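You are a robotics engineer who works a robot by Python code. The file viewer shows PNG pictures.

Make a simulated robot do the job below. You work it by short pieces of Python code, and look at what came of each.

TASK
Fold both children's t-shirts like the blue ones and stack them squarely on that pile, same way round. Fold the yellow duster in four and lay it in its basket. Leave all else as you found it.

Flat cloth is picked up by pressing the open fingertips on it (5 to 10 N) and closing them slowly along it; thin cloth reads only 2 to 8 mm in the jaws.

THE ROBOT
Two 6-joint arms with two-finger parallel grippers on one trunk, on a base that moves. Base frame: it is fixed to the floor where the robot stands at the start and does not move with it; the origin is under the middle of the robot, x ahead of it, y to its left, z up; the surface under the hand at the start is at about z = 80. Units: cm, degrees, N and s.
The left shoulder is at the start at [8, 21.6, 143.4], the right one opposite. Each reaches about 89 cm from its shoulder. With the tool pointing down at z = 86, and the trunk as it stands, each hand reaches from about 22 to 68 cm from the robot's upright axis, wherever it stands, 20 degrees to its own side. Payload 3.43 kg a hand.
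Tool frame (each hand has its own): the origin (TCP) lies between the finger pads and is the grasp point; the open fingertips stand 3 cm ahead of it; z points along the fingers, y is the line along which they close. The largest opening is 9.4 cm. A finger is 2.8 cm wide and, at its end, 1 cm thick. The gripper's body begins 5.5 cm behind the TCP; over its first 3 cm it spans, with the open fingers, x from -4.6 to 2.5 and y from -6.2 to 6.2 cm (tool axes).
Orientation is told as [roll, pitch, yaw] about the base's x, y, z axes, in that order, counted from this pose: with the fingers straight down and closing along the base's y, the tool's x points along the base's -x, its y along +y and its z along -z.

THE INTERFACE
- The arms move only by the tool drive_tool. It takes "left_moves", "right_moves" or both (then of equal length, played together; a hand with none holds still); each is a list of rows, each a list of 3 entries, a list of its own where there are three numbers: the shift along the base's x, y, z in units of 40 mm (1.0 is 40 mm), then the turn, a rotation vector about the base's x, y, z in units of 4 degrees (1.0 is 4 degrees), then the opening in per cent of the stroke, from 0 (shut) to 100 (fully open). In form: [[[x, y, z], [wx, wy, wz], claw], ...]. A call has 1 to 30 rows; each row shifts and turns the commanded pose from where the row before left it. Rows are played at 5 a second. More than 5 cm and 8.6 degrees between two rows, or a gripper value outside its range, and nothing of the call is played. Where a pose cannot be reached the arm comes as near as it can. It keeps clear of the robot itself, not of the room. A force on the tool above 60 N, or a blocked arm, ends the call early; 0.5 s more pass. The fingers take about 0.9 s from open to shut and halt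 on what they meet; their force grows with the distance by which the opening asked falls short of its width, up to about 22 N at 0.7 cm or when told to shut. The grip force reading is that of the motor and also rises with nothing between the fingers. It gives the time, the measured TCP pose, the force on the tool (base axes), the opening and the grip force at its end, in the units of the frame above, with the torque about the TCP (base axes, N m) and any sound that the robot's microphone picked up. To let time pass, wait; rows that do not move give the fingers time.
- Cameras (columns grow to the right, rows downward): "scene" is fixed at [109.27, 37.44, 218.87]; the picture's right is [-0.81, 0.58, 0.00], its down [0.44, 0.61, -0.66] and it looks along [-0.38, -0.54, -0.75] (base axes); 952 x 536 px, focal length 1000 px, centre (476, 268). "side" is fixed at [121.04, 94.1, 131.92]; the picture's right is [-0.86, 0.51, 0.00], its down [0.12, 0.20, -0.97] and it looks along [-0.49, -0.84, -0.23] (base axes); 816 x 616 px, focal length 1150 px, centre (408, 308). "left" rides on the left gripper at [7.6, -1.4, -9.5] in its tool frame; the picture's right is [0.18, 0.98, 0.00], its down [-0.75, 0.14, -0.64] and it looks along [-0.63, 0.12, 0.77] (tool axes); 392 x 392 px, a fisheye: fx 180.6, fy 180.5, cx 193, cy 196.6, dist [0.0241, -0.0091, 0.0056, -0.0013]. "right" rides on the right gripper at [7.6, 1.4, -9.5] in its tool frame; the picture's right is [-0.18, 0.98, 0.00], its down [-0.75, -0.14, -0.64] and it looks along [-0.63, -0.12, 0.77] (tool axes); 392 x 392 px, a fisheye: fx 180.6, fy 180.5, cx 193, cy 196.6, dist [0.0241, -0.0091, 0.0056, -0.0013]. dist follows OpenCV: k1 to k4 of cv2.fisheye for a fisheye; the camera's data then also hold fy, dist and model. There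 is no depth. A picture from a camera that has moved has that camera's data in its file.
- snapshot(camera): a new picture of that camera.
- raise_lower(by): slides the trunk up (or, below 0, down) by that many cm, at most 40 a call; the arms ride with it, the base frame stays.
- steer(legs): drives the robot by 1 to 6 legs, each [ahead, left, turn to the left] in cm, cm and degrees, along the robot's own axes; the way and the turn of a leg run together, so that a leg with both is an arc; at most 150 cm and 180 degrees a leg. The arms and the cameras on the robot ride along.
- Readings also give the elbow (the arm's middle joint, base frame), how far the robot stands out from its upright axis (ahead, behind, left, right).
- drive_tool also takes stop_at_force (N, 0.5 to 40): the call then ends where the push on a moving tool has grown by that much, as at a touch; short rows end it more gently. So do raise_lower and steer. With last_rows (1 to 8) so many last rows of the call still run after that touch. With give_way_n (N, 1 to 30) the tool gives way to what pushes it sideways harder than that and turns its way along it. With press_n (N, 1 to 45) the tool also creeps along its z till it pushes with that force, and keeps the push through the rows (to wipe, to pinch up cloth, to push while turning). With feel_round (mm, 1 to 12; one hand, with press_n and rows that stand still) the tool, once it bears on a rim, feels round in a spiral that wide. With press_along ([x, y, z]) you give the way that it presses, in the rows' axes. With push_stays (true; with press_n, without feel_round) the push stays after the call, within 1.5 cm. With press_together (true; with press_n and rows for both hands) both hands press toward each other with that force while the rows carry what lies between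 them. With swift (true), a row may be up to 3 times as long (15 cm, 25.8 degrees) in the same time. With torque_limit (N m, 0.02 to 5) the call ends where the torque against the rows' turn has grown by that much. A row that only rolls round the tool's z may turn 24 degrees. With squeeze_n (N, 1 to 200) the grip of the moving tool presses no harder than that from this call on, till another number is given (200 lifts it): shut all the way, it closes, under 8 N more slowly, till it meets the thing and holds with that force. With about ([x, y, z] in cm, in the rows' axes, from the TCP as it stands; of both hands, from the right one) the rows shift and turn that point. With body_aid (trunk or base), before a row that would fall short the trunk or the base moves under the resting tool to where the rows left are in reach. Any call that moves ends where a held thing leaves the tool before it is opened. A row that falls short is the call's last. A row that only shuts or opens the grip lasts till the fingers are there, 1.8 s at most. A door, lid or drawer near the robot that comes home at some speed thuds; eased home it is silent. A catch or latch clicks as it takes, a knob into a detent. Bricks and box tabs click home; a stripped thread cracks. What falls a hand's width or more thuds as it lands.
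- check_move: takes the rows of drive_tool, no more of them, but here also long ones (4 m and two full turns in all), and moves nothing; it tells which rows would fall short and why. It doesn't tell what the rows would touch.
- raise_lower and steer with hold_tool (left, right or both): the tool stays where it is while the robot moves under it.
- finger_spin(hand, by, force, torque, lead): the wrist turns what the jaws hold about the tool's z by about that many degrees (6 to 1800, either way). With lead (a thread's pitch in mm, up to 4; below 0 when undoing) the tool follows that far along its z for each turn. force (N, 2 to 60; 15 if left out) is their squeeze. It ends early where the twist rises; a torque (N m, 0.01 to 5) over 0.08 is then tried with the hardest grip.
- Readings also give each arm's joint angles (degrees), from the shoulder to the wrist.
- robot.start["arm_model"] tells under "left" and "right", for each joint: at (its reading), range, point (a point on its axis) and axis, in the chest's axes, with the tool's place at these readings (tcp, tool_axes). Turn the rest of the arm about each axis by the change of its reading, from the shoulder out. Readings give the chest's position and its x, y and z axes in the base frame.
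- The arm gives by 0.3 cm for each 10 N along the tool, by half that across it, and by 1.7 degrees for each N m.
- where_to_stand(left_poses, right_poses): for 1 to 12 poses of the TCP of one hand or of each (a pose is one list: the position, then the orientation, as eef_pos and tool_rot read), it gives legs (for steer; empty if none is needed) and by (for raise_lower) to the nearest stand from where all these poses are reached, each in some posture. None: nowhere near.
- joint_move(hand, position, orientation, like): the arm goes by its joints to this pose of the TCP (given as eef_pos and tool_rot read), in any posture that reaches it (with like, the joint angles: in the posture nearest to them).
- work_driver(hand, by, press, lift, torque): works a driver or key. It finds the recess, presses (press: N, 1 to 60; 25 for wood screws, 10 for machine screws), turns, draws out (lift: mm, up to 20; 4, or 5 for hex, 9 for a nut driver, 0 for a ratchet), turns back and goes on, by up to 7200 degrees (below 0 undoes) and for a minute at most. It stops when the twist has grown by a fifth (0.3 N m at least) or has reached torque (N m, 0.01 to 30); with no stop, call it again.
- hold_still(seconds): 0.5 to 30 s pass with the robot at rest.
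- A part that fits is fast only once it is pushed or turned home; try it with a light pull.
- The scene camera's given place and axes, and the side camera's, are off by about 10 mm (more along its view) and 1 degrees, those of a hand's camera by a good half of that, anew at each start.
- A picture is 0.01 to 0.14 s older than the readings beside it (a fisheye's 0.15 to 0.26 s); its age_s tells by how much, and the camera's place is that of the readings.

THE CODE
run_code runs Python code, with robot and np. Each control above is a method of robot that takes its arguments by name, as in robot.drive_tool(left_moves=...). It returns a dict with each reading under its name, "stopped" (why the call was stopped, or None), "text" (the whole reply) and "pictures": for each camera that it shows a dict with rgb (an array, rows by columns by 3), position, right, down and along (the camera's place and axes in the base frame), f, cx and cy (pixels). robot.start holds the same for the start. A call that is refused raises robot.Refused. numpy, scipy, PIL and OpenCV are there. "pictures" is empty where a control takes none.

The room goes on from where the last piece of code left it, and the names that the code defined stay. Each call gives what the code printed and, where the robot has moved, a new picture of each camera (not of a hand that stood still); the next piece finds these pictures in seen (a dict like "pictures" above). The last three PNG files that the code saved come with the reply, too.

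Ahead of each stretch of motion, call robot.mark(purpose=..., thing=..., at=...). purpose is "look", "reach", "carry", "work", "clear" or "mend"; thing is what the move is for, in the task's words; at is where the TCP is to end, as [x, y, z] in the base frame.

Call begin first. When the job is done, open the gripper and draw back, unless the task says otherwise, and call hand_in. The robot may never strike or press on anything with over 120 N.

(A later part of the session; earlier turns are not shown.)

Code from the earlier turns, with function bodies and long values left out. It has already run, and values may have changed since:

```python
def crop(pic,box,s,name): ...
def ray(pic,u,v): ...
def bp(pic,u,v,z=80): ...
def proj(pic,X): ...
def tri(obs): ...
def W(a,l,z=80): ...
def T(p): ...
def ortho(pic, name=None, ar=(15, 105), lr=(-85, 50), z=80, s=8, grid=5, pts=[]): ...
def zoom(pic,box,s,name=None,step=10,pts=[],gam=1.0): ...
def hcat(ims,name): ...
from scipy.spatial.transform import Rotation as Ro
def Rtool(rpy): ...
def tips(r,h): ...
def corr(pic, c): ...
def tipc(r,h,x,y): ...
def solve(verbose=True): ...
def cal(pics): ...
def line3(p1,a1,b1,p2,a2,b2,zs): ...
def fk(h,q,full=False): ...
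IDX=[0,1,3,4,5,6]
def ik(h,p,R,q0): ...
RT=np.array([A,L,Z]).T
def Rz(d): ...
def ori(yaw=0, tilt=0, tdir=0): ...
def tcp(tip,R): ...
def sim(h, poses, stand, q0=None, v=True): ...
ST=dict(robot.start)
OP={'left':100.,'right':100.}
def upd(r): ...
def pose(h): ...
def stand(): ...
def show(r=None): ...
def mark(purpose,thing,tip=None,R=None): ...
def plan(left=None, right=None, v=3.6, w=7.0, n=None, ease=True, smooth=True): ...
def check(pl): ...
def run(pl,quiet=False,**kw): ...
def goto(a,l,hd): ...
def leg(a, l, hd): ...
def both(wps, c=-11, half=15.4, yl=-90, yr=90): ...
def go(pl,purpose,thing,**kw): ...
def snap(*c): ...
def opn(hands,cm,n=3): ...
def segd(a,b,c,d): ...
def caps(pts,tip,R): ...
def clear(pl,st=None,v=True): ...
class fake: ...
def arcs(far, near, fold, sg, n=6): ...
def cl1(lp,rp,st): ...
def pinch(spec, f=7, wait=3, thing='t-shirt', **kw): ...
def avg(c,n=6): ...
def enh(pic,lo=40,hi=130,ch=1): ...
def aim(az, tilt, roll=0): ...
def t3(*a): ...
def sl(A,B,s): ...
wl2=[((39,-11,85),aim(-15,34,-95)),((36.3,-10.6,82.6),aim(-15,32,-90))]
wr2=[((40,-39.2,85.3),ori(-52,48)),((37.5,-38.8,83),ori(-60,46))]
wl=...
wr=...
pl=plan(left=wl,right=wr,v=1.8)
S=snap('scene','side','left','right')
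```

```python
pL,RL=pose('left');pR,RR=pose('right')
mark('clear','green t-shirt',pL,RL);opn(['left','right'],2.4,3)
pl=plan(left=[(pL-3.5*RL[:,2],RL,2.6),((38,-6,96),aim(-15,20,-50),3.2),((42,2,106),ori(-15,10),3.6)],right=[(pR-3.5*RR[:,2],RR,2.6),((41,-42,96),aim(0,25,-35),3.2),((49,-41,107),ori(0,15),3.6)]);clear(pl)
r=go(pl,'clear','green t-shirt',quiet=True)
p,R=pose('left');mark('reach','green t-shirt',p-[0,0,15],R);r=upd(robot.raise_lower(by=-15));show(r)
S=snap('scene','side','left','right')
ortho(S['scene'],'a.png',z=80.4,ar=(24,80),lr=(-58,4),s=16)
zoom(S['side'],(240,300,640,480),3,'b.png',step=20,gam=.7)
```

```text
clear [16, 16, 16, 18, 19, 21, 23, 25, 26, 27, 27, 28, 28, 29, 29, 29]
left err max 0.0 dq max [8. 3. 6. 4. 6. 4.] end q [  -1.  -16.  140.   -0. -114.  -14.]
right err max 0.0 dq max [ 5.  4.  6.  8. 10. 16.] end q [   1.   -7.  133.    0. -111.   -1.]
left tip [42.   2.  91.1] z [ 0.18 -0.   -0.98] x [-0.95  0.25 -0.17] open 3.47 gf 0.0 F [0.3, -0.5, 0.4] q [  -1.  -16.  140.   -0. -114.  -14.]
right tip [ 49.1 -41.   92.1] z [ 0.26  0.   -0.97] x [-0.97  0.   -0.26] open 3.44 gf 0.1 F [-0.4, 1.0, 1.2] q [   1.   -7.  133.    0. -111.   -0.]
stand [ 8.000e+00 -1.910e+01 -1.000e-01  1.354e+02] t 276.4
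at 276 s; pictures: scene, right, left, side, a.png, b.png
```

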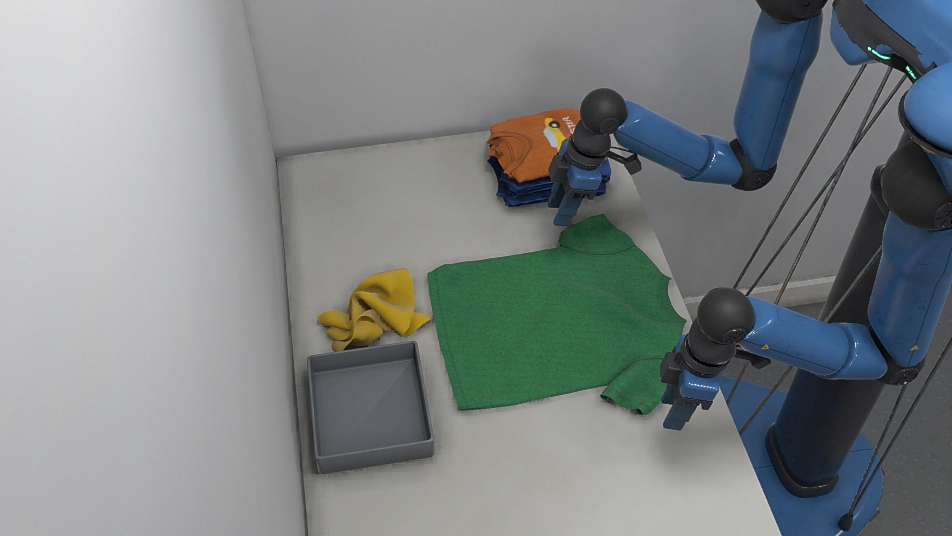

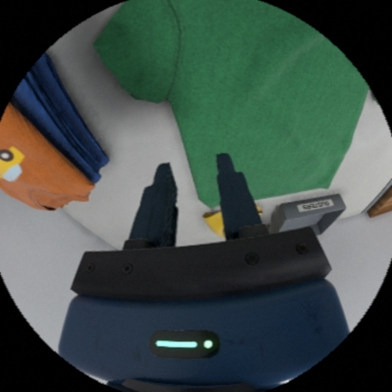

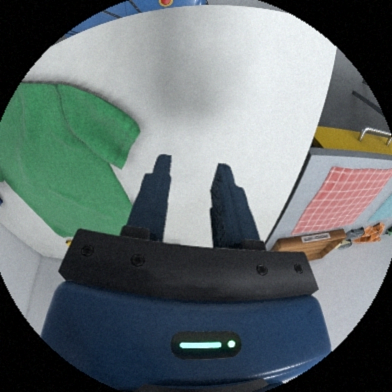

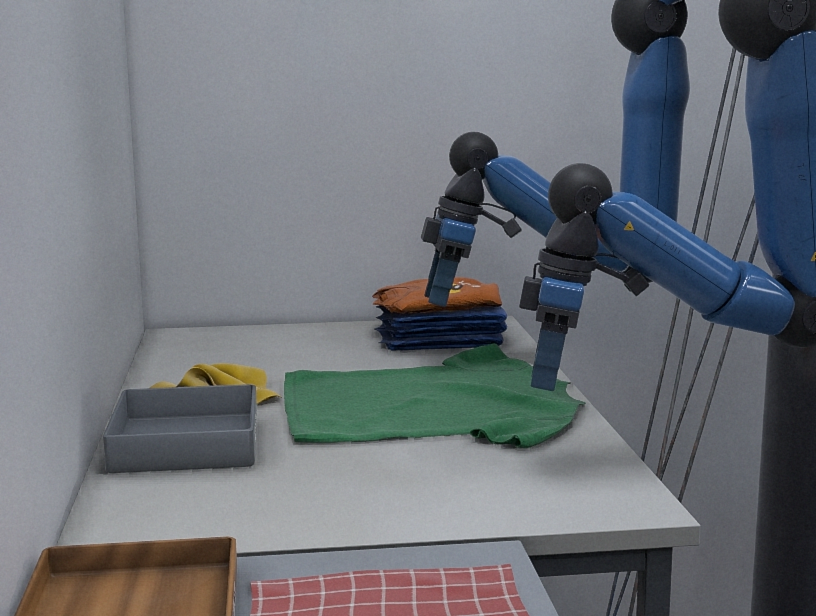

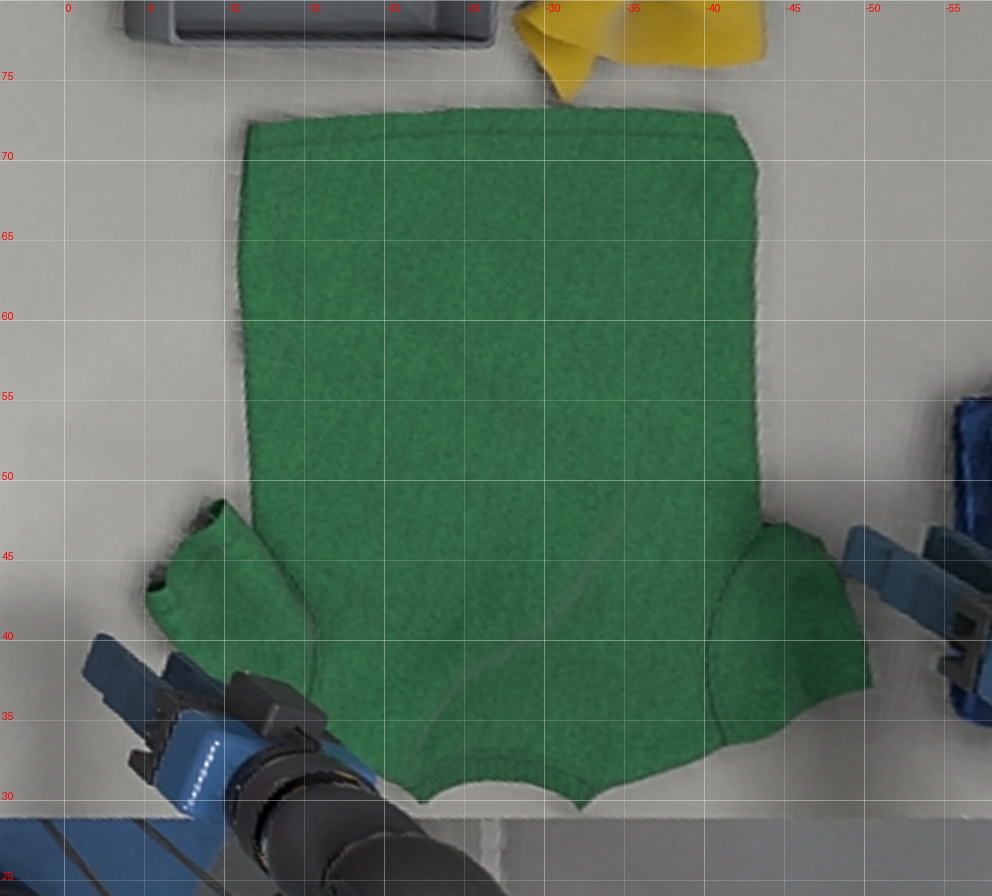

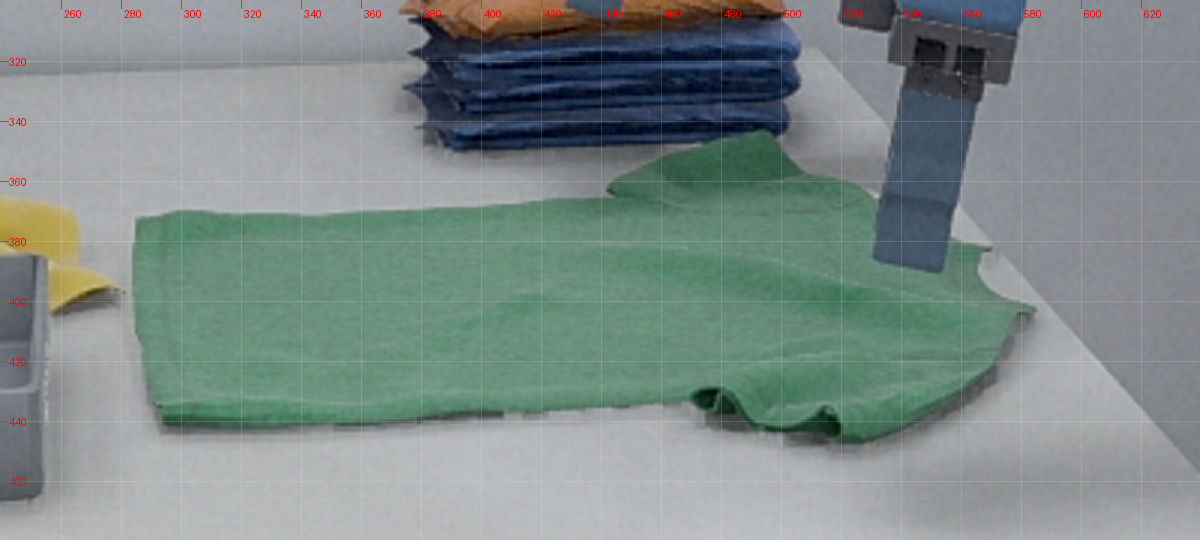

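```python
print('cuff top',t3((S['scene'],640,413),(S['side'],519,445)),'cuff low',t3((S['scene'],601,393),(S['side'],472,430)))
def sidefold(far,near,fold,sg,hf,hn,tn=25,n=6,zend=(81.4,81.5),Rf=None):
    wp={hf:[],hn:[]}
    for i in range(1,n+1):
        th=np.pi*i/n;s=i/n
        for h,p,hh,ze in((hf,far,1.0,zend[0]),(hn,near,.75,zend[1])):
            r=abs(p[1]-fold);r2=r-.8*s
            z=p[2]+(ze-p[2])*s+hh*r*np.sin(th)
            R=(Rf if Rf is not None else ori(0,5,-35*sg)) if h==hf else ori(0,tn*min(1,s*1.3),-90*sg)
            wp[h].append(((p[0],fold+sg*r2*np.cos(th),z),R))
    return wp
st=stand()
for tn in(10,20,30):
  wp=sidefold((69.4,-13.4,80.3),(42.6,-7.5,80.3),-18.3,1,'right','left',tn,Rf=ori(0,6,0))
  o={h:sim(h,wp[h],st,ST[h+'_joint angles'],False) for h in wp}
  c=[min(segd(a[0],a[1],b[0],b[1])-a[2]-b[2] for a in caps(x[2],*p) for b in caps(y[2],*q)) for x,p,y,q in zip(o['left'],wp['left'],o['right'],wp['right'])]
  print(tn,np.round(c),[round(max(x[1] for x in o[h]),1) for h in o],o['left'][-1][0][IDX].round(),o['right'][0][0][IDX].round())
ortho(S['left'],'a.png',z=80.6,ar=(28,56),lr=(-24,4),s=24)
```

```text
cuff top (array([43.3, -5.3, 80.6]), ([array([ 0.3, -0.1]), array([-0.3,  0.1])],)) cuff low (array([48.7, -9.8, 81.4]), ([array([ 0.3, -0.1]), array([-0.3,  0.1])],))
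10 [ 8.  6.  3.  1. -1. -2.] [np.float64(0.0), np.float64(0.8)] [-45.   4. 102.   7. -99.  47.] [-28.  39.  52.  -3. -85.  28.]
20 [9. 7. 4. 2. 2. 2.] [np.float64(0.0), np.float64(0.0)] [-40.  -1. 105.  15. -91.  43.] [-28.  39.  52.  -3. -85.  28.]
30 [10.  7.  5.  3.  4.  6.] [np.float64(0.0), np.float64(0.0)] [-35.  -5. 106.  24. -84.  37.] [-28.  39.  52.  -3. -85.  28.]
at 276 s; pictures: a.png
```

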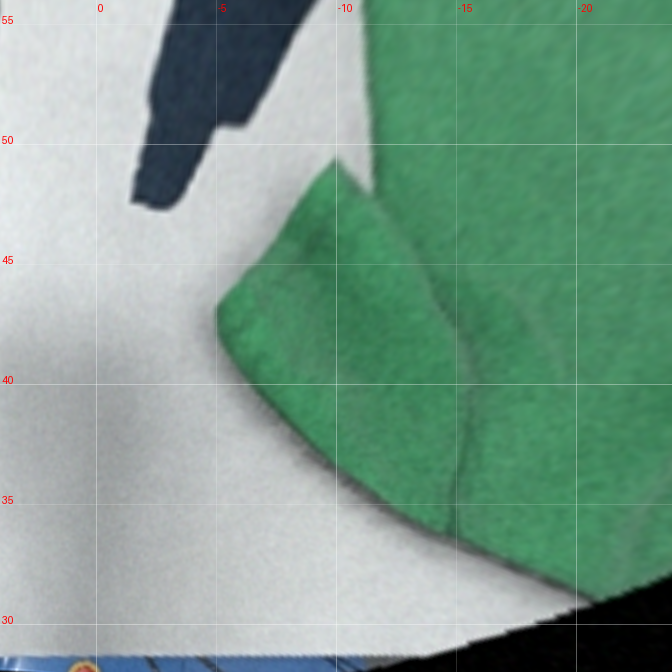

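```python
pl=plan(left=[((42.3,-4.5,85.5),ori(0,4,-70),3.6),((42.3,-5.9,82.6),ori(0,3,-90),3.6)],right=[((68,-15,87.5),ori(0,7,-25),3.4),((69.8,-12.1,82.6),ori(0,5,-35),3.4)]);clear(pl)
r=go(pl,'reach','green t-shirt')
S=snap('scene','side','left','right')
zoom(S['left'],(110,90,290,250),4,'a.png',step=20,gam=.7)
zoom(S['right'],(110,90,290,250),4,'b.png',step=20,gam=.7)
zoom(S['side'],(240,340,600,480),3,'c.png',step=20,gam=.7)
```

```text
clear [29, 27, 25, 22, 20, 18, 16, 14, 13, 12, 11, 11, 11, 10]
left err max 0.3 dq max [2. 1. 3. 1. 2. 3.] end q [ -15.  -12.  121.    3. -108.   16.]
right err max 0.0 dq max [ 5.  5. 13.  2.  7.  4.] end q [-30.  47.  37.  -5. -81.  30.]
left tip [42.3 -5.9 82.5] z [-0.   -0.05 -1.  ] x [-1.  0.  0.] open 3.47 gf 0.0 F [0.9, 1.4, 0.5] q [ -15.  -12.  121.    3. -108.   16.]
right tip [ 69.8 -12.1  82.5] z [ 0.07 -0.05 -1.  ] x [-1.   -0.01 -0.07] open 3.44 gf 0.0 F [0.5, 0.4, 0.6] q [-30.  46.  38.  -5. -82.  30.]
stand [ 8.100e+00 -1.910e+01 -1.000e-01  1.354e+02] t 279.4
at 279 s; pictures: scene, right, left, side, a.png, b.png, c.png
```

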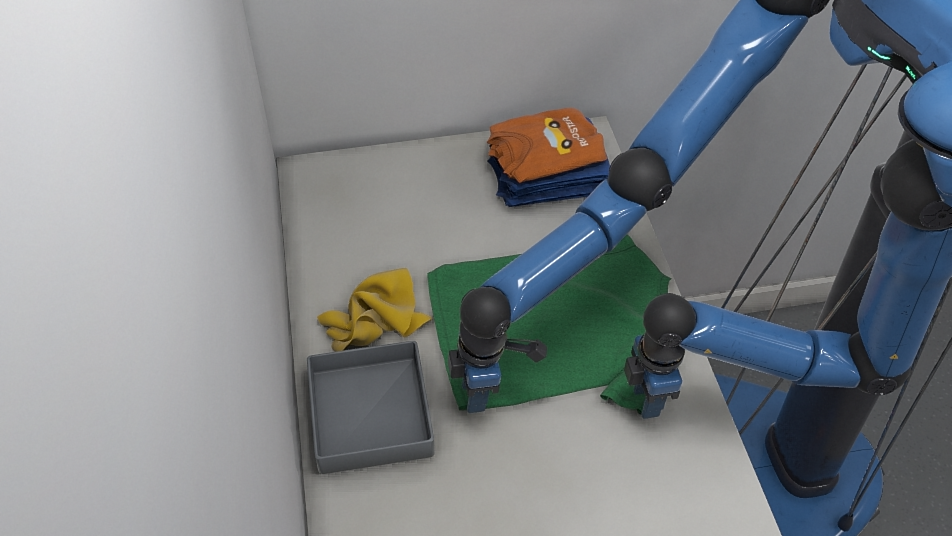

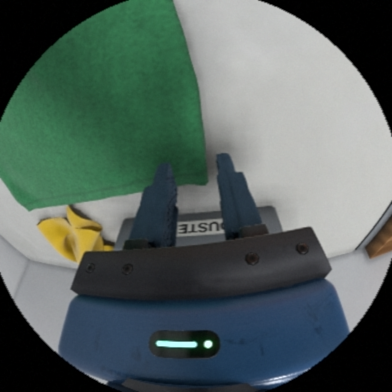

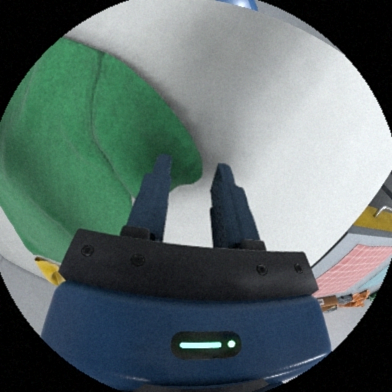

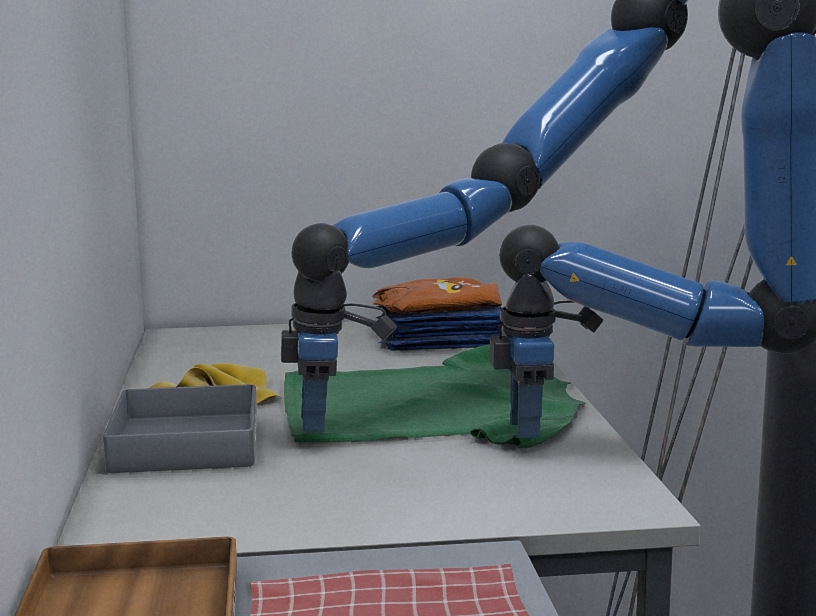

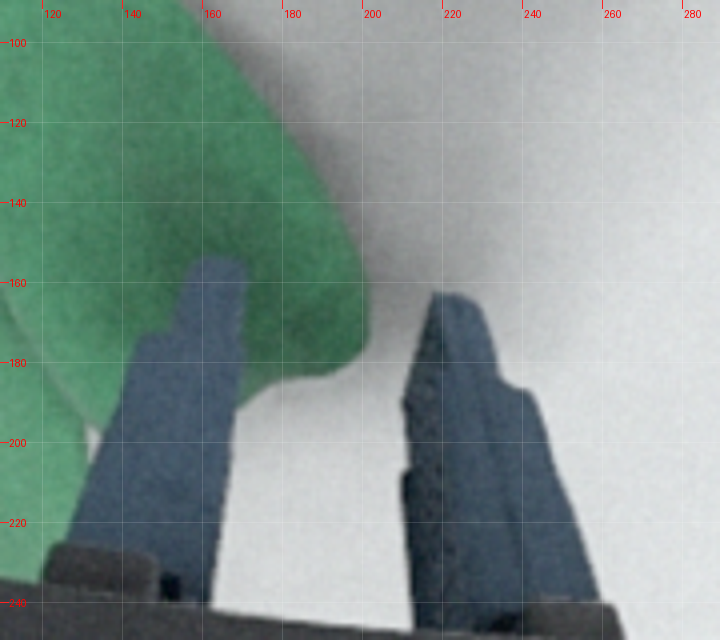

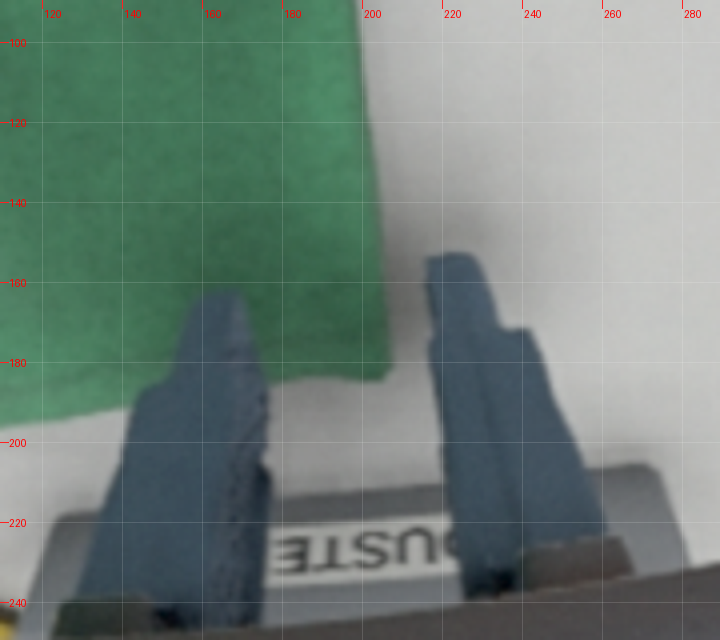

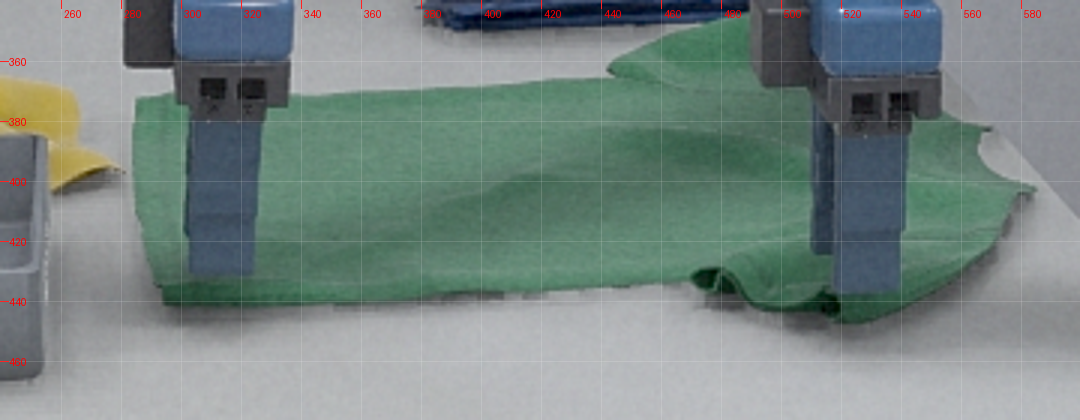

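```python
r=pinch({'left':((0.2,0.1,-1.9),(0,-1.6,0)),'right':((0,0.25,-1.9),(0,-1.6,0))},thing='green t-shirt')
S=snap('scene','side','left','right')
zoom(S['left'],(110,90,290,250),4,'a.png',step=20,gam=.7)
zoom(S['right'],(110,90,290,250),4,'b.png',step=20,gam=.7)
zoom(S['side'],(240,340,600,480),3,'c.png',step=20,gam=.7)
```

```text
left tip [42.4 -7.4 80.2] z [ 0.01 -0.05 -1.  ] x [-1.   -0.   -0.01] open 0.37 gf 5.2 F [1.7, 1.1, 5.0] q [ -18.  -12.  117.    3. -104.   19.]
right tip [ 69.9 -13.4  80.3] z [ 0.08 -0.05 -1.  ] x [-1.   -0.01 -0.08] open 0.34 gf 5.9 F [0.1, 2.5, 7.0] q [-29.  46.  33.  -5. -77.  29.]
stand [ 7.900e+00 -1.910e+01 -1.000e-01  1.354e+02] t 287.2
at 287 s; pictures: scene, right, left, side, a.png, b.png, c.png
```

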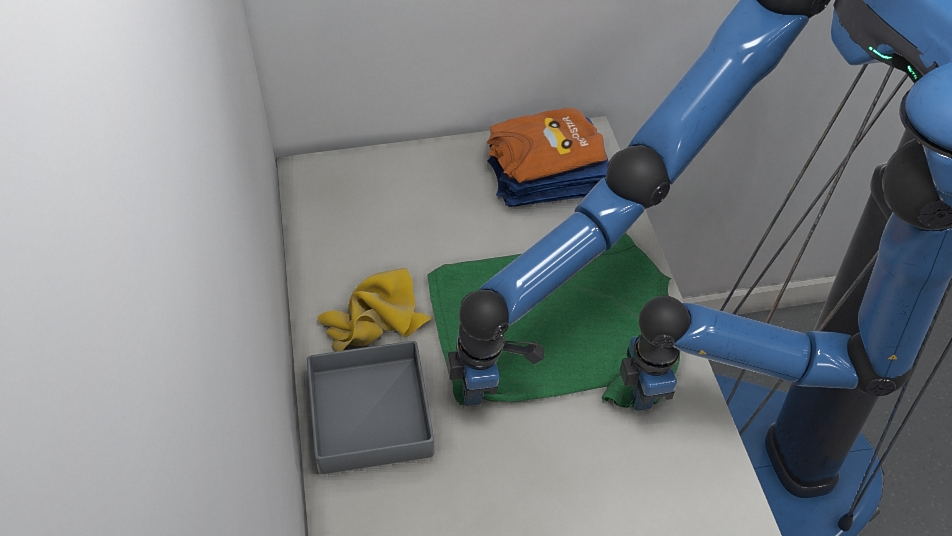

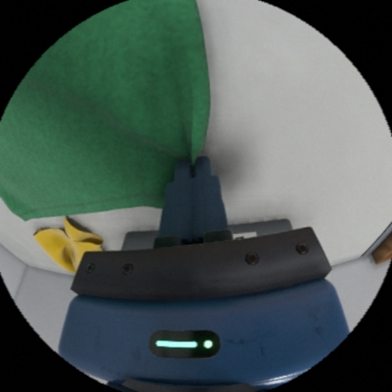

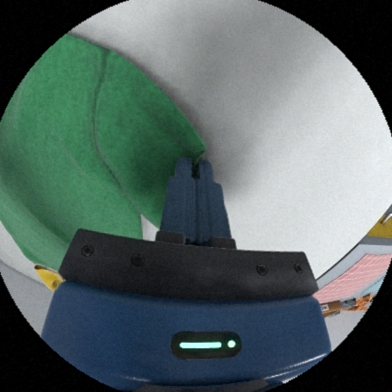

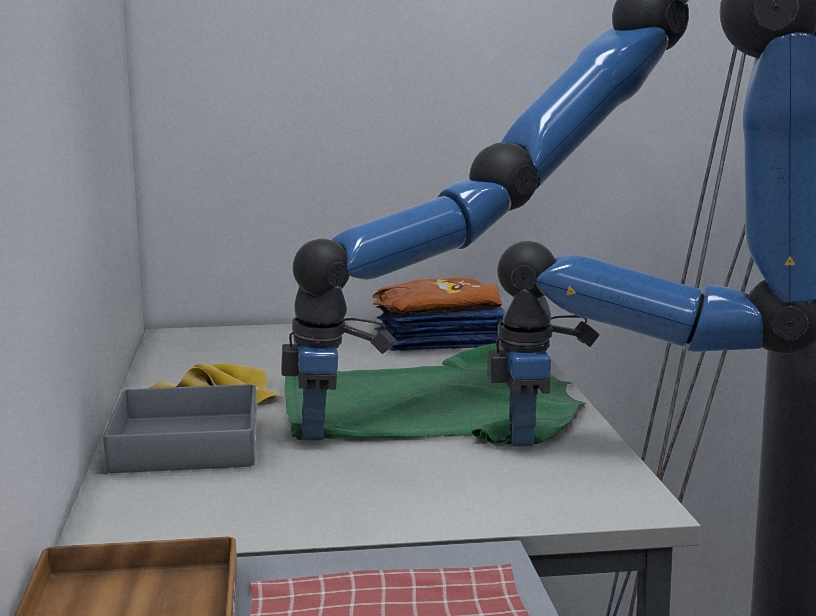

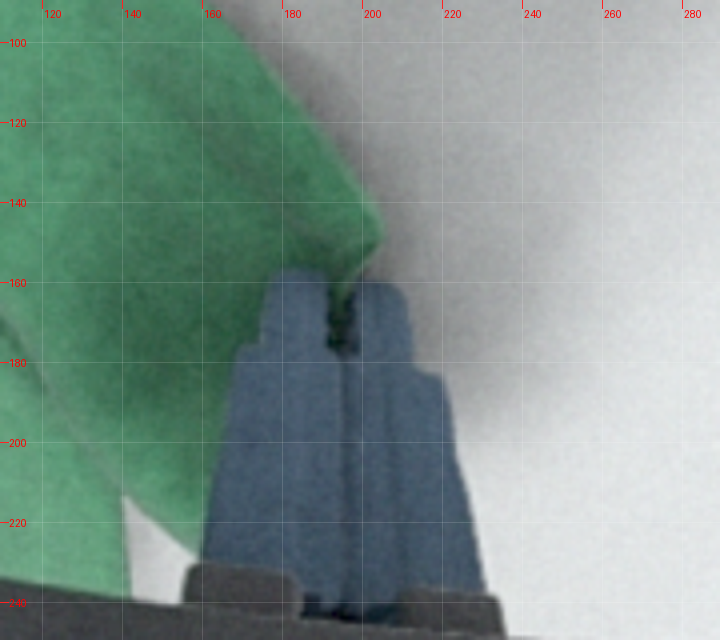

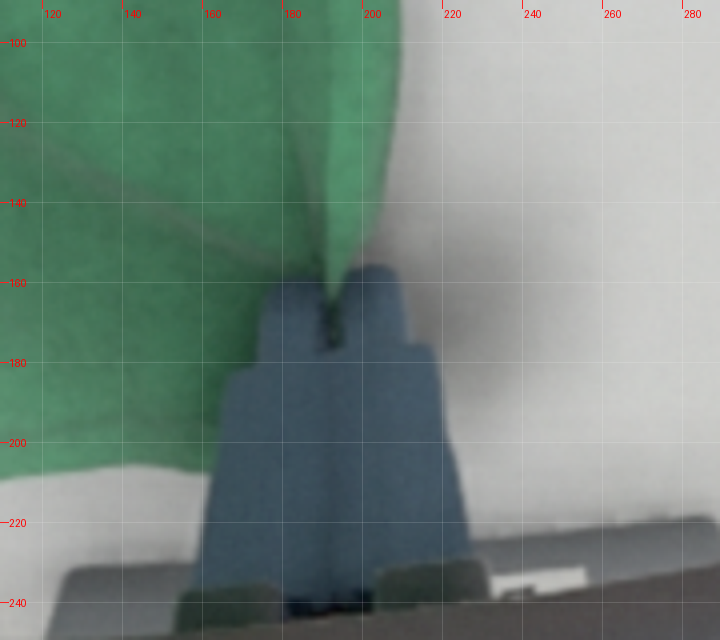

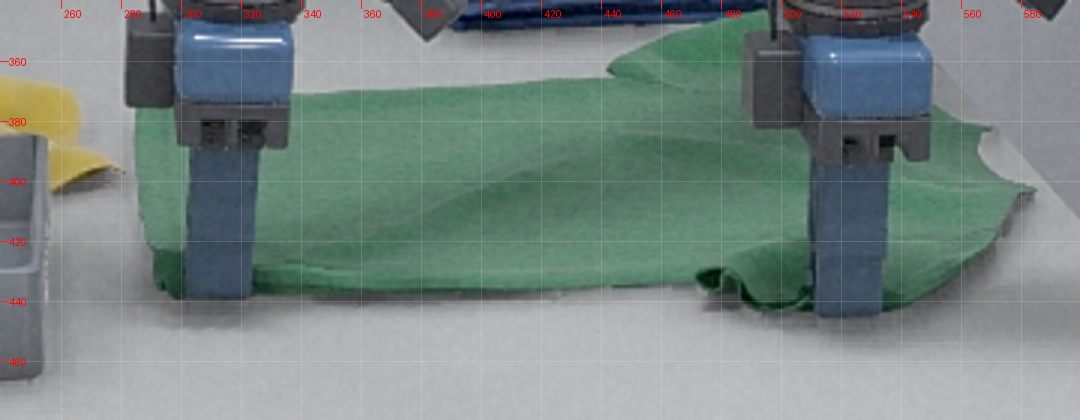

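```python
def sidefold(fold,sg,hf,hn,tn=(20,10),tf=38,n=6,zend=(81.9,81.9),short=(.7,.8),hh=(1.0,.72),da=(0,0)):
    wp={hf:[],hn:[]}
    for i in range(1,n+1):
        th=np.pi*i/n;s=i/n
        for k,h in enumerate((hf,hn)):
            p,R=pose(h);fo=fold[k] if np.ndim(fold) else fold;r=abs(p[1]-fo);r2=r-short[k]*s
            z=p[2]+(zend[k]-p[2])*s+hh[k]*r*np.sin(th)
            if k==0:Rk=Ro.from_rotvec([np.radians(sg*tf*s),0,0]).as_matrix()@R if True else None
            else:Rk=ori(0,np.interp(s,[0,.6,1],[3,tn[0],tn[1]]),-90*sg)
            wp[h].append(((p[0]+da[k]*s,fo+sg*r2*np.cos(th),z),Rk))
    return wp
for tn in[(15,5),(20,10),(20,20)]:
    wp=sidefold(-18.3,1,'right','left',tn,tf=41);pl=plan(**wp,v=2.4);clear(pl);print(pl['right']['R'][-1][:,2].round(2));check(pl)
```

```text
clear [10, 10, 11, 11, 10, 9, 8, 7, 6, 5, 4, 4, 4, 4, 4]
left err max 0.0 dq max [4. 2. 5. 2. 3. 3.] end q [ -47.    6.  100.    3. -103.   48.]
right err max 0.0 dq max [2. 3. 8. 4. 3. 3.] end q [ -4.  29.  58.  38. -81.   1.]
[ 0.08  0.62 -0.78]
14 rows: every row is in reach
clear [10, 10, 11, 12, 10, 9, 9, 8, 7, 6, 5, 4, 5, 5, 6]
left err max 0.0 dq max [4. 2. 5. 2. 3. 3.] end q [-45.   4. 103.   7. -99.  47.]
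right err max 0.0 dq max [2. 3. 8. 4. 3. 3.] end q [ -4.  29.  58.  38. -81.   1.]
[ 0.08  0.62 -0.78]
14 rows: every row is in reach
clear [10, 10, 11, 12, 10, 9, 9, 8, 7, 6, 6, 5, 6, 7, 7]
left err max 0.0 dq max [3. 1. 4. 2. 4. 3.] end q [-41.  -1. 106.  15. -92.  43.]
right err max 0.0 dq max [2. 3. 8. 4. 3. 3.] end q [ -4.  29.  58.  38. -81.   1.]
[ 0.08  0.62 -0.78]
14 rows: every row is in reach
at 287 s; pictures: scene, side
```

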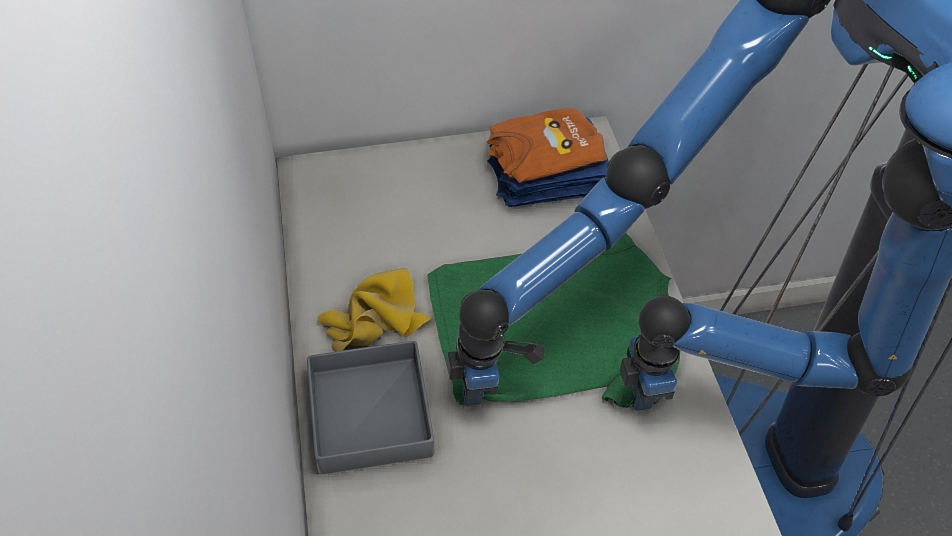

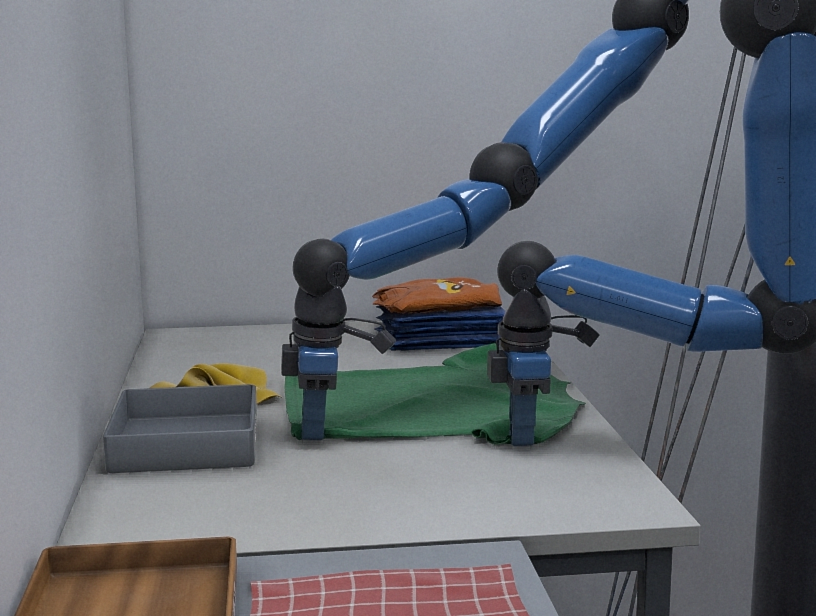

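```python
wp=sidefold(-18.3,1,'right','left',(17,5),tf=41,zend=(82.1,82.0));pl=plan(**wp,v=2.2)
r=go(pl,'work','green t-shirt')
S=snap('scene','side','left','right')
ortho(S['scene'],'a.png',z=81,ar=(24,80),lr=(-58,4),s=16)
zoom(S['side'],(240,300,640,480),3,'b.png',step=20,gam=.7)
hcat([zoom(S['left'],(60,0,330,260),3,None,step=20,gam=.7),zoom(S['right'],(60,0,330,260),3,None,step=20,gam=.7)],'c.png')
```

```text
left tip [ 42.4 -28.5  81.7] z [-0.   -0.09 -1.  ] x [-1.  0.  0.] open 0.37 gf 5.0 F [1.4, -0.1, 0.9] q [ -48.    6.  100.    4. -103.   48.]
right tip [ 69.8 -22.7  81.8] z [ 0.07  0.61 -0.79] x [-1.    0.04 -0.06] open 0.28 gf 5.1 F [-1.5, 0.0, 2.5] q [ -4.  28.  59.  38. -81.   2.]
stand [ 8.000e+00 -1.910e+01 -1.000e-01  1.354e+02] t 290.6
at 291 s; pictures: scene, right, left, side, a.png, b.png, c.png
```

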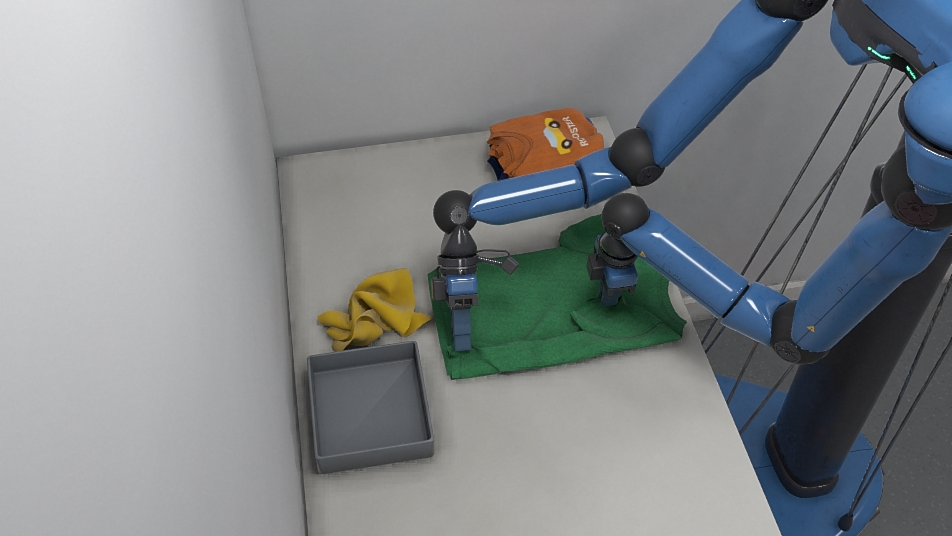

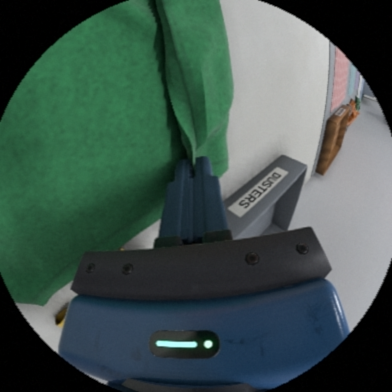

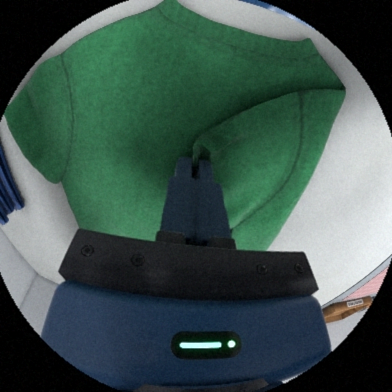

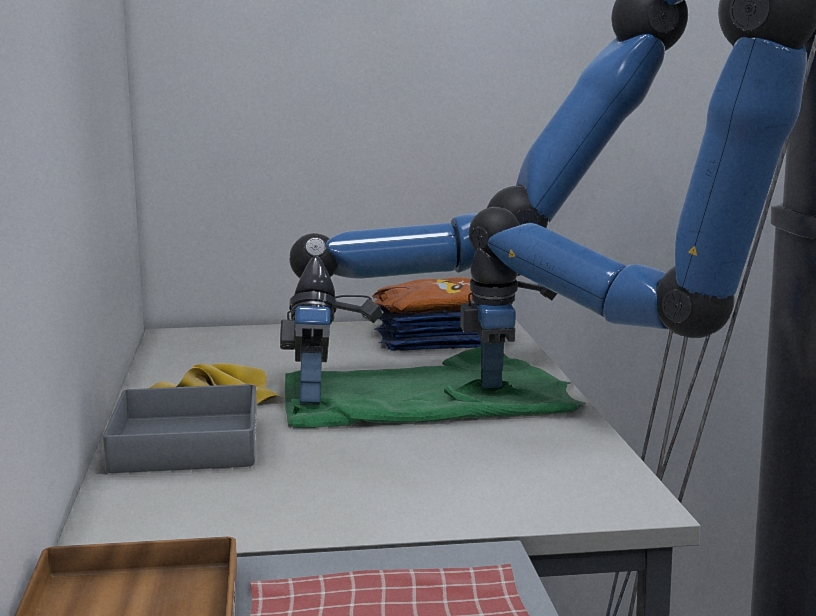

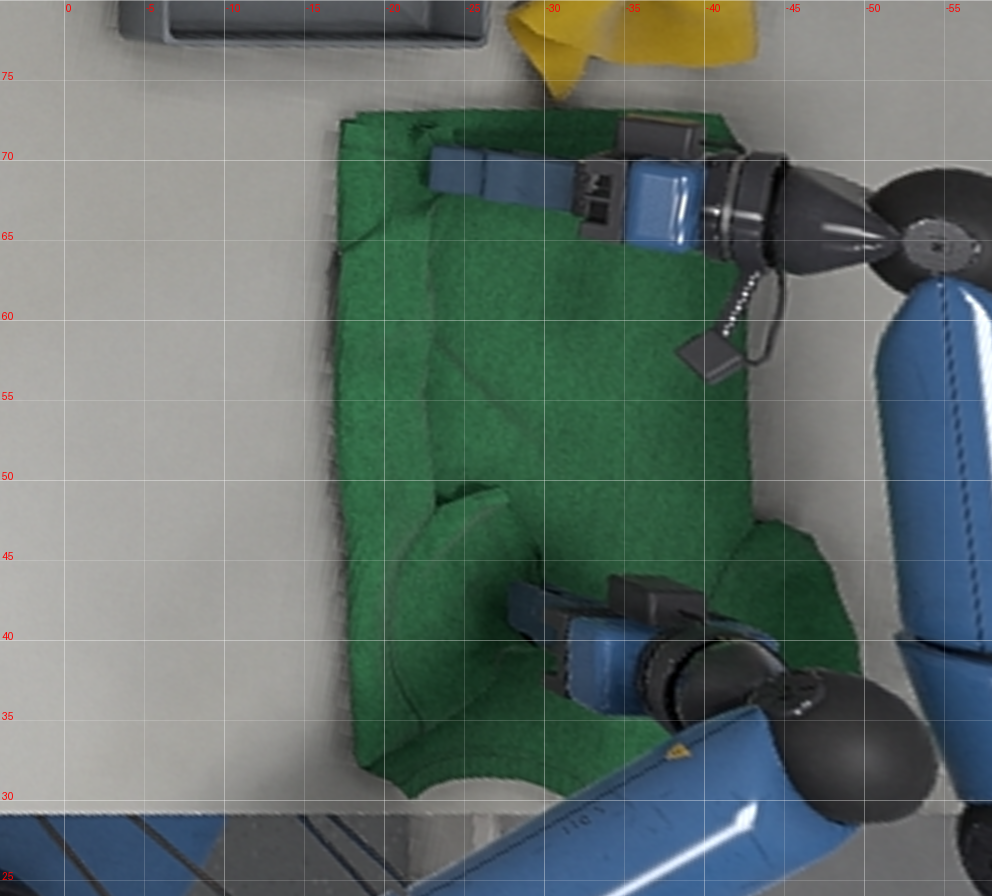

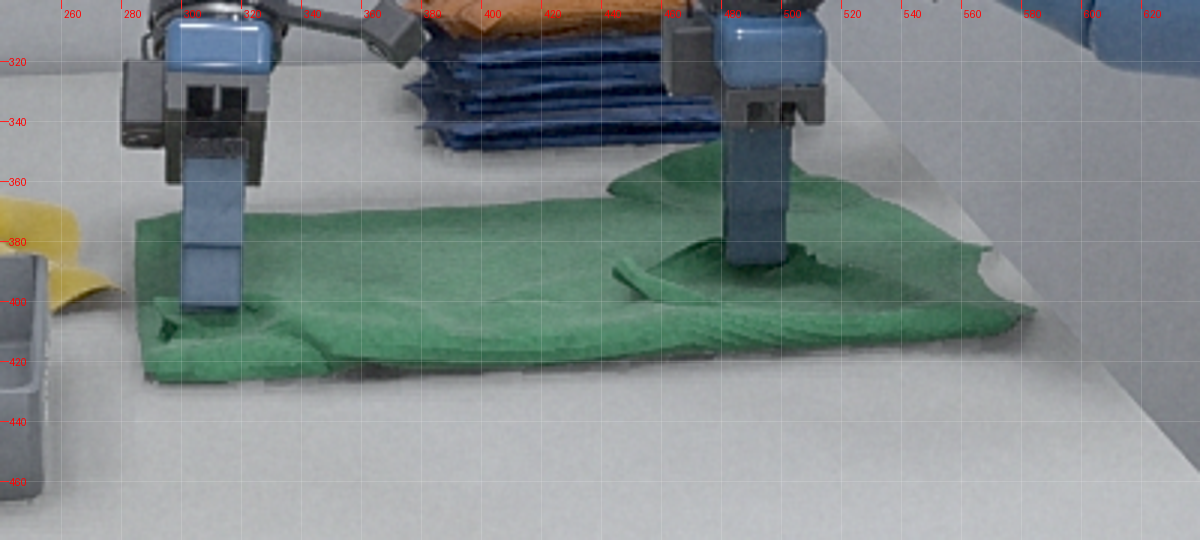

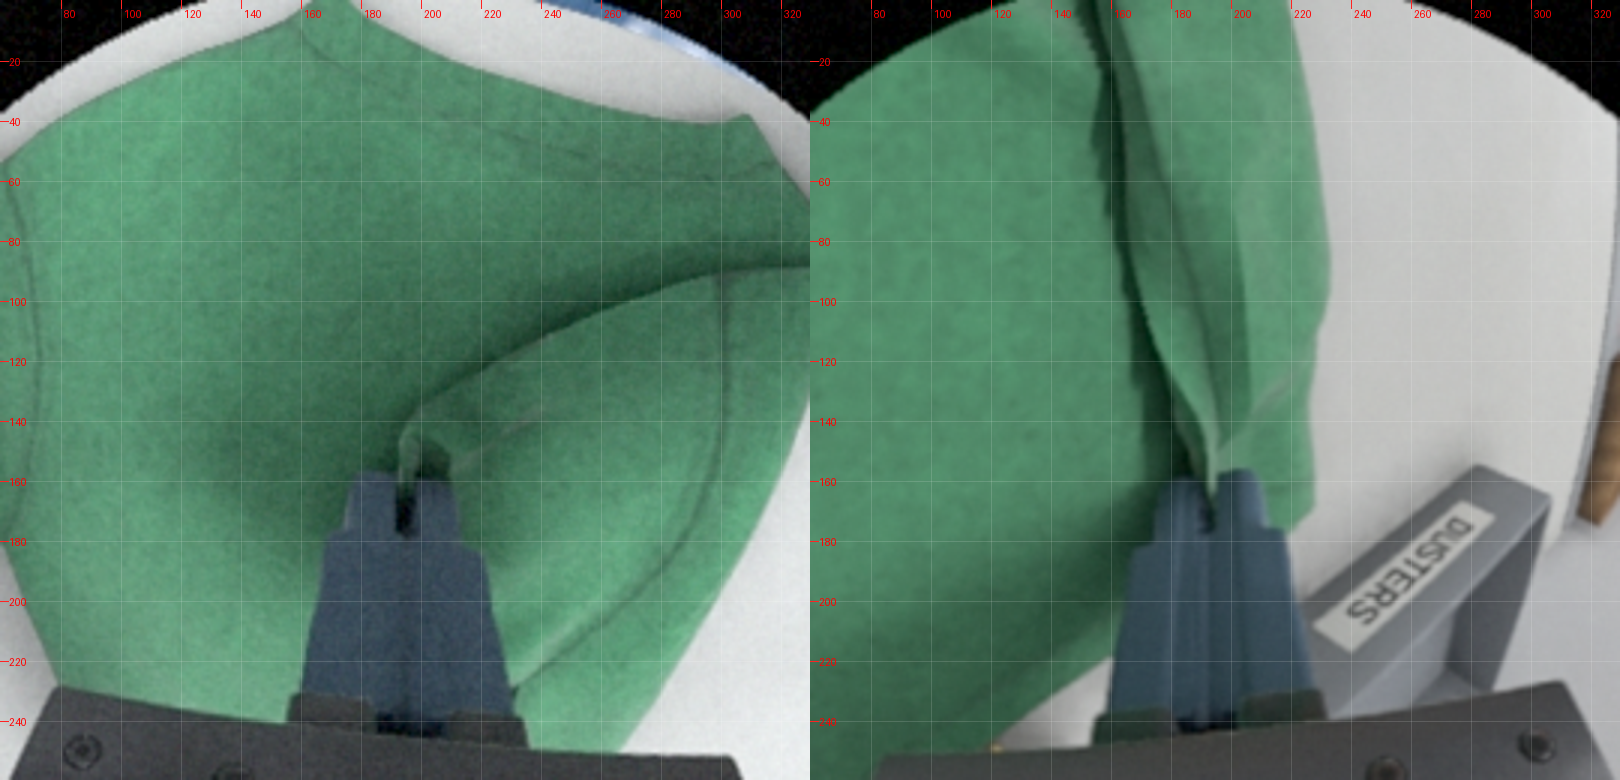

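```python
pL,RL=pose('left');pR,RR=pose('right')
pl=plan(left=[(pL+[0,-.4,0],RL,0)],right=[(pR+[0,-1.6,.2],RR,0)],n=3,ease=False);go(pl,'work','green t-shirt',quiet=True)
pL,RL=pose('left');pR,RR=pose('right')
mv={}
for h,d in(('left',[0,-1.1,0]),('right',[0,0,.3])):
    d=list(map(float,RT@np.array(d)/4/2));mv[h+'_moves']=[[[0,0,0],[0,0,0],12.],[d,[0,0,0],24.],[d,[0,0,0],24.]];OP[h]=24.
mark('clear','green t-shirt',pL,RL);upd(robot.drive_tool(**mv))
pL,RL=pose('left');pR,RR=pose('right')
pl=plan(left=[(pL+[0,-2,0],RL),(pL+[0,-3.6,.3],RL),(pL+[0,-3,4],RL),((50,-15,91),ori(0,8,-30),3.4),((62,-14,91),ori(0,10,0),3.4)],
        right=[(pR+[0,-2,.2],RR),(pR+[0,-4,1.5],RR),((68,-33,88),ori(0,25,75)),((57,-40,92),ori(0,12,40),4),((46,-38,93),ori(0,8,0),4.6)],v=3);clear(pl)
r=go(pl,'clear','green t-shirt')
S=snap('scene','side','left','right')
ortho(S['scene'],'a.png',z=81,ar=(24,80),lr=(-58,4),s=16)
zoom(S['side'],(240,300,640,480),3,'b.png',step=20,gam=.7)
ortho(S['right'],'c.png',z=81,ar=(26,58),lr=(-56,-14),s=22)
```

```text
clear [3, 3, 2, 2, 2, 3, 4, 7, 10, 14, 14, 14, 13, 12, 13, 14, 15]
left err max 0.7 dq max [5. 4. 5. 1. 4. 5.] end q [ -21.   19.   99.   -4. -109.   20.]
right err max 2.1 dq max [3. 5. 9. 6. 5. 2.] end q [  -6.   -9.  135.   -1. -115.    5.]
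NOT RUN left hand would fall short: row 9 (row 9: joint 5 at its end (1 is at the shoulder); short by 3.0 cm and 1.0 degrees; another posture of the arm reaches the last pose; with body_aid the robot looks for a place from which the rows are in reach)
right hand would fall short: row 12, 13, 14, 15 (row 12: joint 5 at its end (1 is at the shoulder); short by 1.7 cm and 2.0 degrees; the last pose is in reach with the trunk moved by 5.0 cm; with body_aid the robot looks for a place from which the rows are in reach)
Traceback (most recent call last):
  File "code108", line 11, in <module>
    r=go(pl,'clear','green t-shirt')
  File "code14", line 6, in go
    if not t['text'].startswith('every row is in reach'): print('NOT RUN',t['text']);raise SystemError('unreachable')
                                                                                     ^^^^^^^^^^^^^^^^^^^^^^^^^^^^^^^^
SystemError: unreachable
at 298 s; pictures: scene, right, left, side
```

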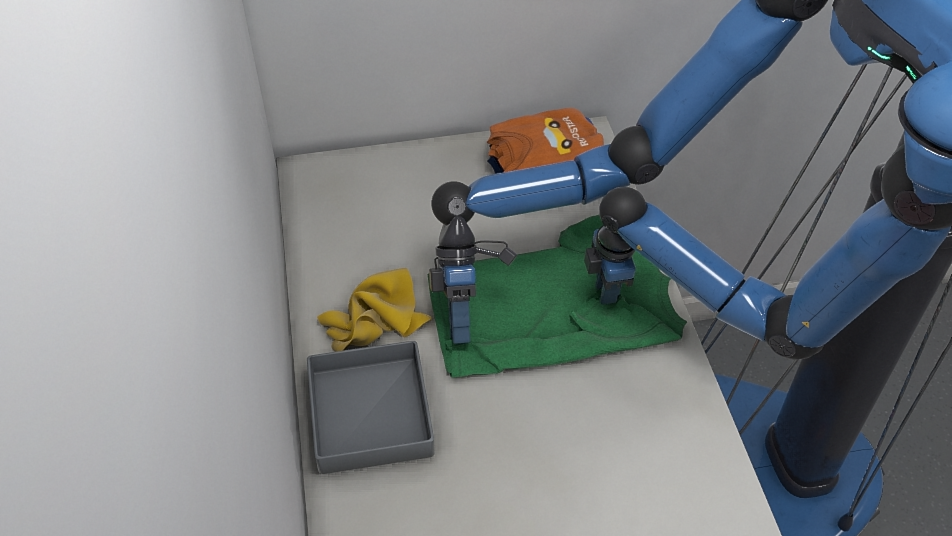

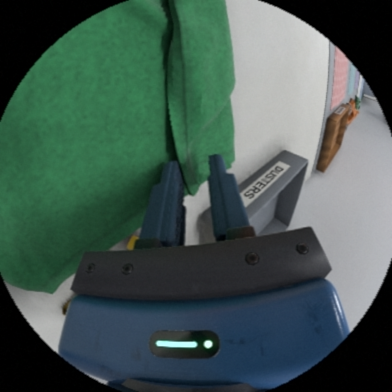

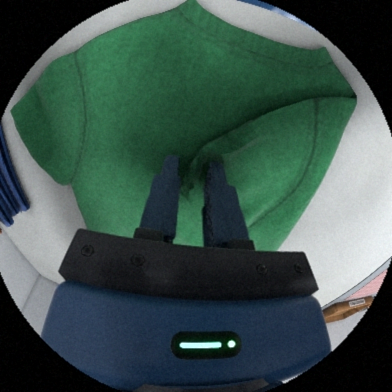

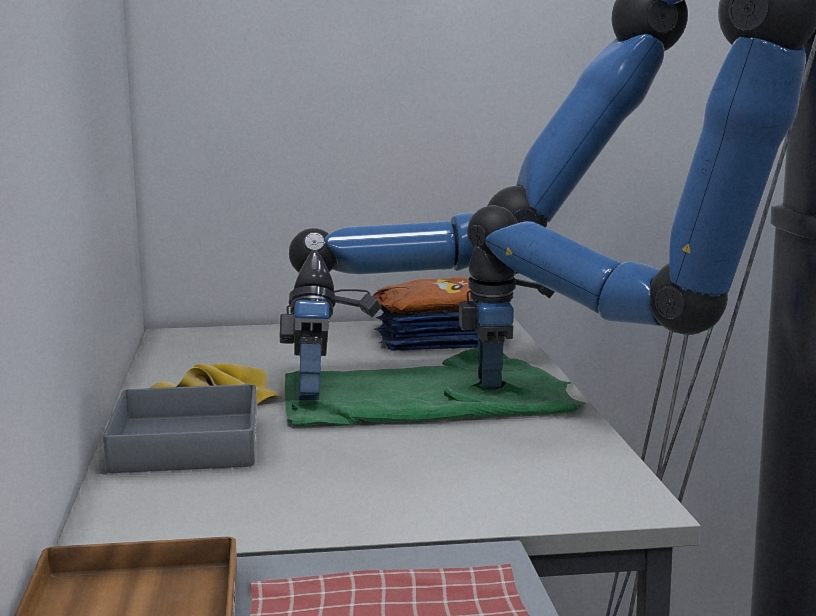

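```python
pL,RL=pose('left');pR,RR=pose('right')
pl=plan(left=[(pL+[0,-2,0],ori(0,8,-90)),(pL+[0,-3.4,.3],ori(0,12,-80)),(pL+[.5,-2.5,3.5],ori(0,14,-60)),((50,-17,89),ori(0,15,-20),3.4),((62,-14,90),ori(0,12,0),3.4)],
        right=[(pR+[0,-2.2,.3],RR),(pR+[0,-4.5,1.8],RR),((68,-34,88),ori(0,27,70)),((57,-40,91),ori(0,19,25),4),((46,-38,92),ori(0,16,0),4.6)],v=3);clear(pl)
r=go(pl,'clear','green t-shirt')
S=snap('scene','side','left','right')
ortho(S['scene'],'a.png',z=81,ar=(24,80),lr=(-58,4),s=16)
zoom(S['side'],(240,300,640,480),3,'b.png',step=20,gam=.7)
ortho(S['right'],'c.png',z=81,ar=(26,58),lr=(-56,-14),s=22)
```

```text
clear [3, 3, 4, 5, 5, 4, 5, 7, 10, 13, 13, 12, 12, 12, 13, 15, 16]
left err max 0.0 dq max [5. 4. 5. 2. 4. 5.] end q [ -22.   17.  100.   -5. -106.   20.]
right err max 0.0 dq max [3. 4. 9. 5. 4. 2.] end q [  -7.  -13.  138.   -2. -109.    6.]
left tip [ 62. -14.  90.] z [ 0.21 -0.   -0.98] x [-0.98  0.   -0.21] open 3.38 gf 0.0 F [-1.2, -0.6, -0.8] q [ -22.   17.  100.   -4. -106.   20.]
right tip [ 46. -38.  92.] z [ 0.27  0.   -0.96] x [-0.96  0.   -0.27] open 4.59 gf 0.1 F [-0.1, -0.3, 1.3] q [  -6.  -13.  138.   -2. -110.    6.]
stand [ 8.000e+00 -1.910e+01 -1.000e-01  1.354e+02] t 301.9
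at 302 s; pictures: scene, right, left, side, a.png, b.png, c.png
```

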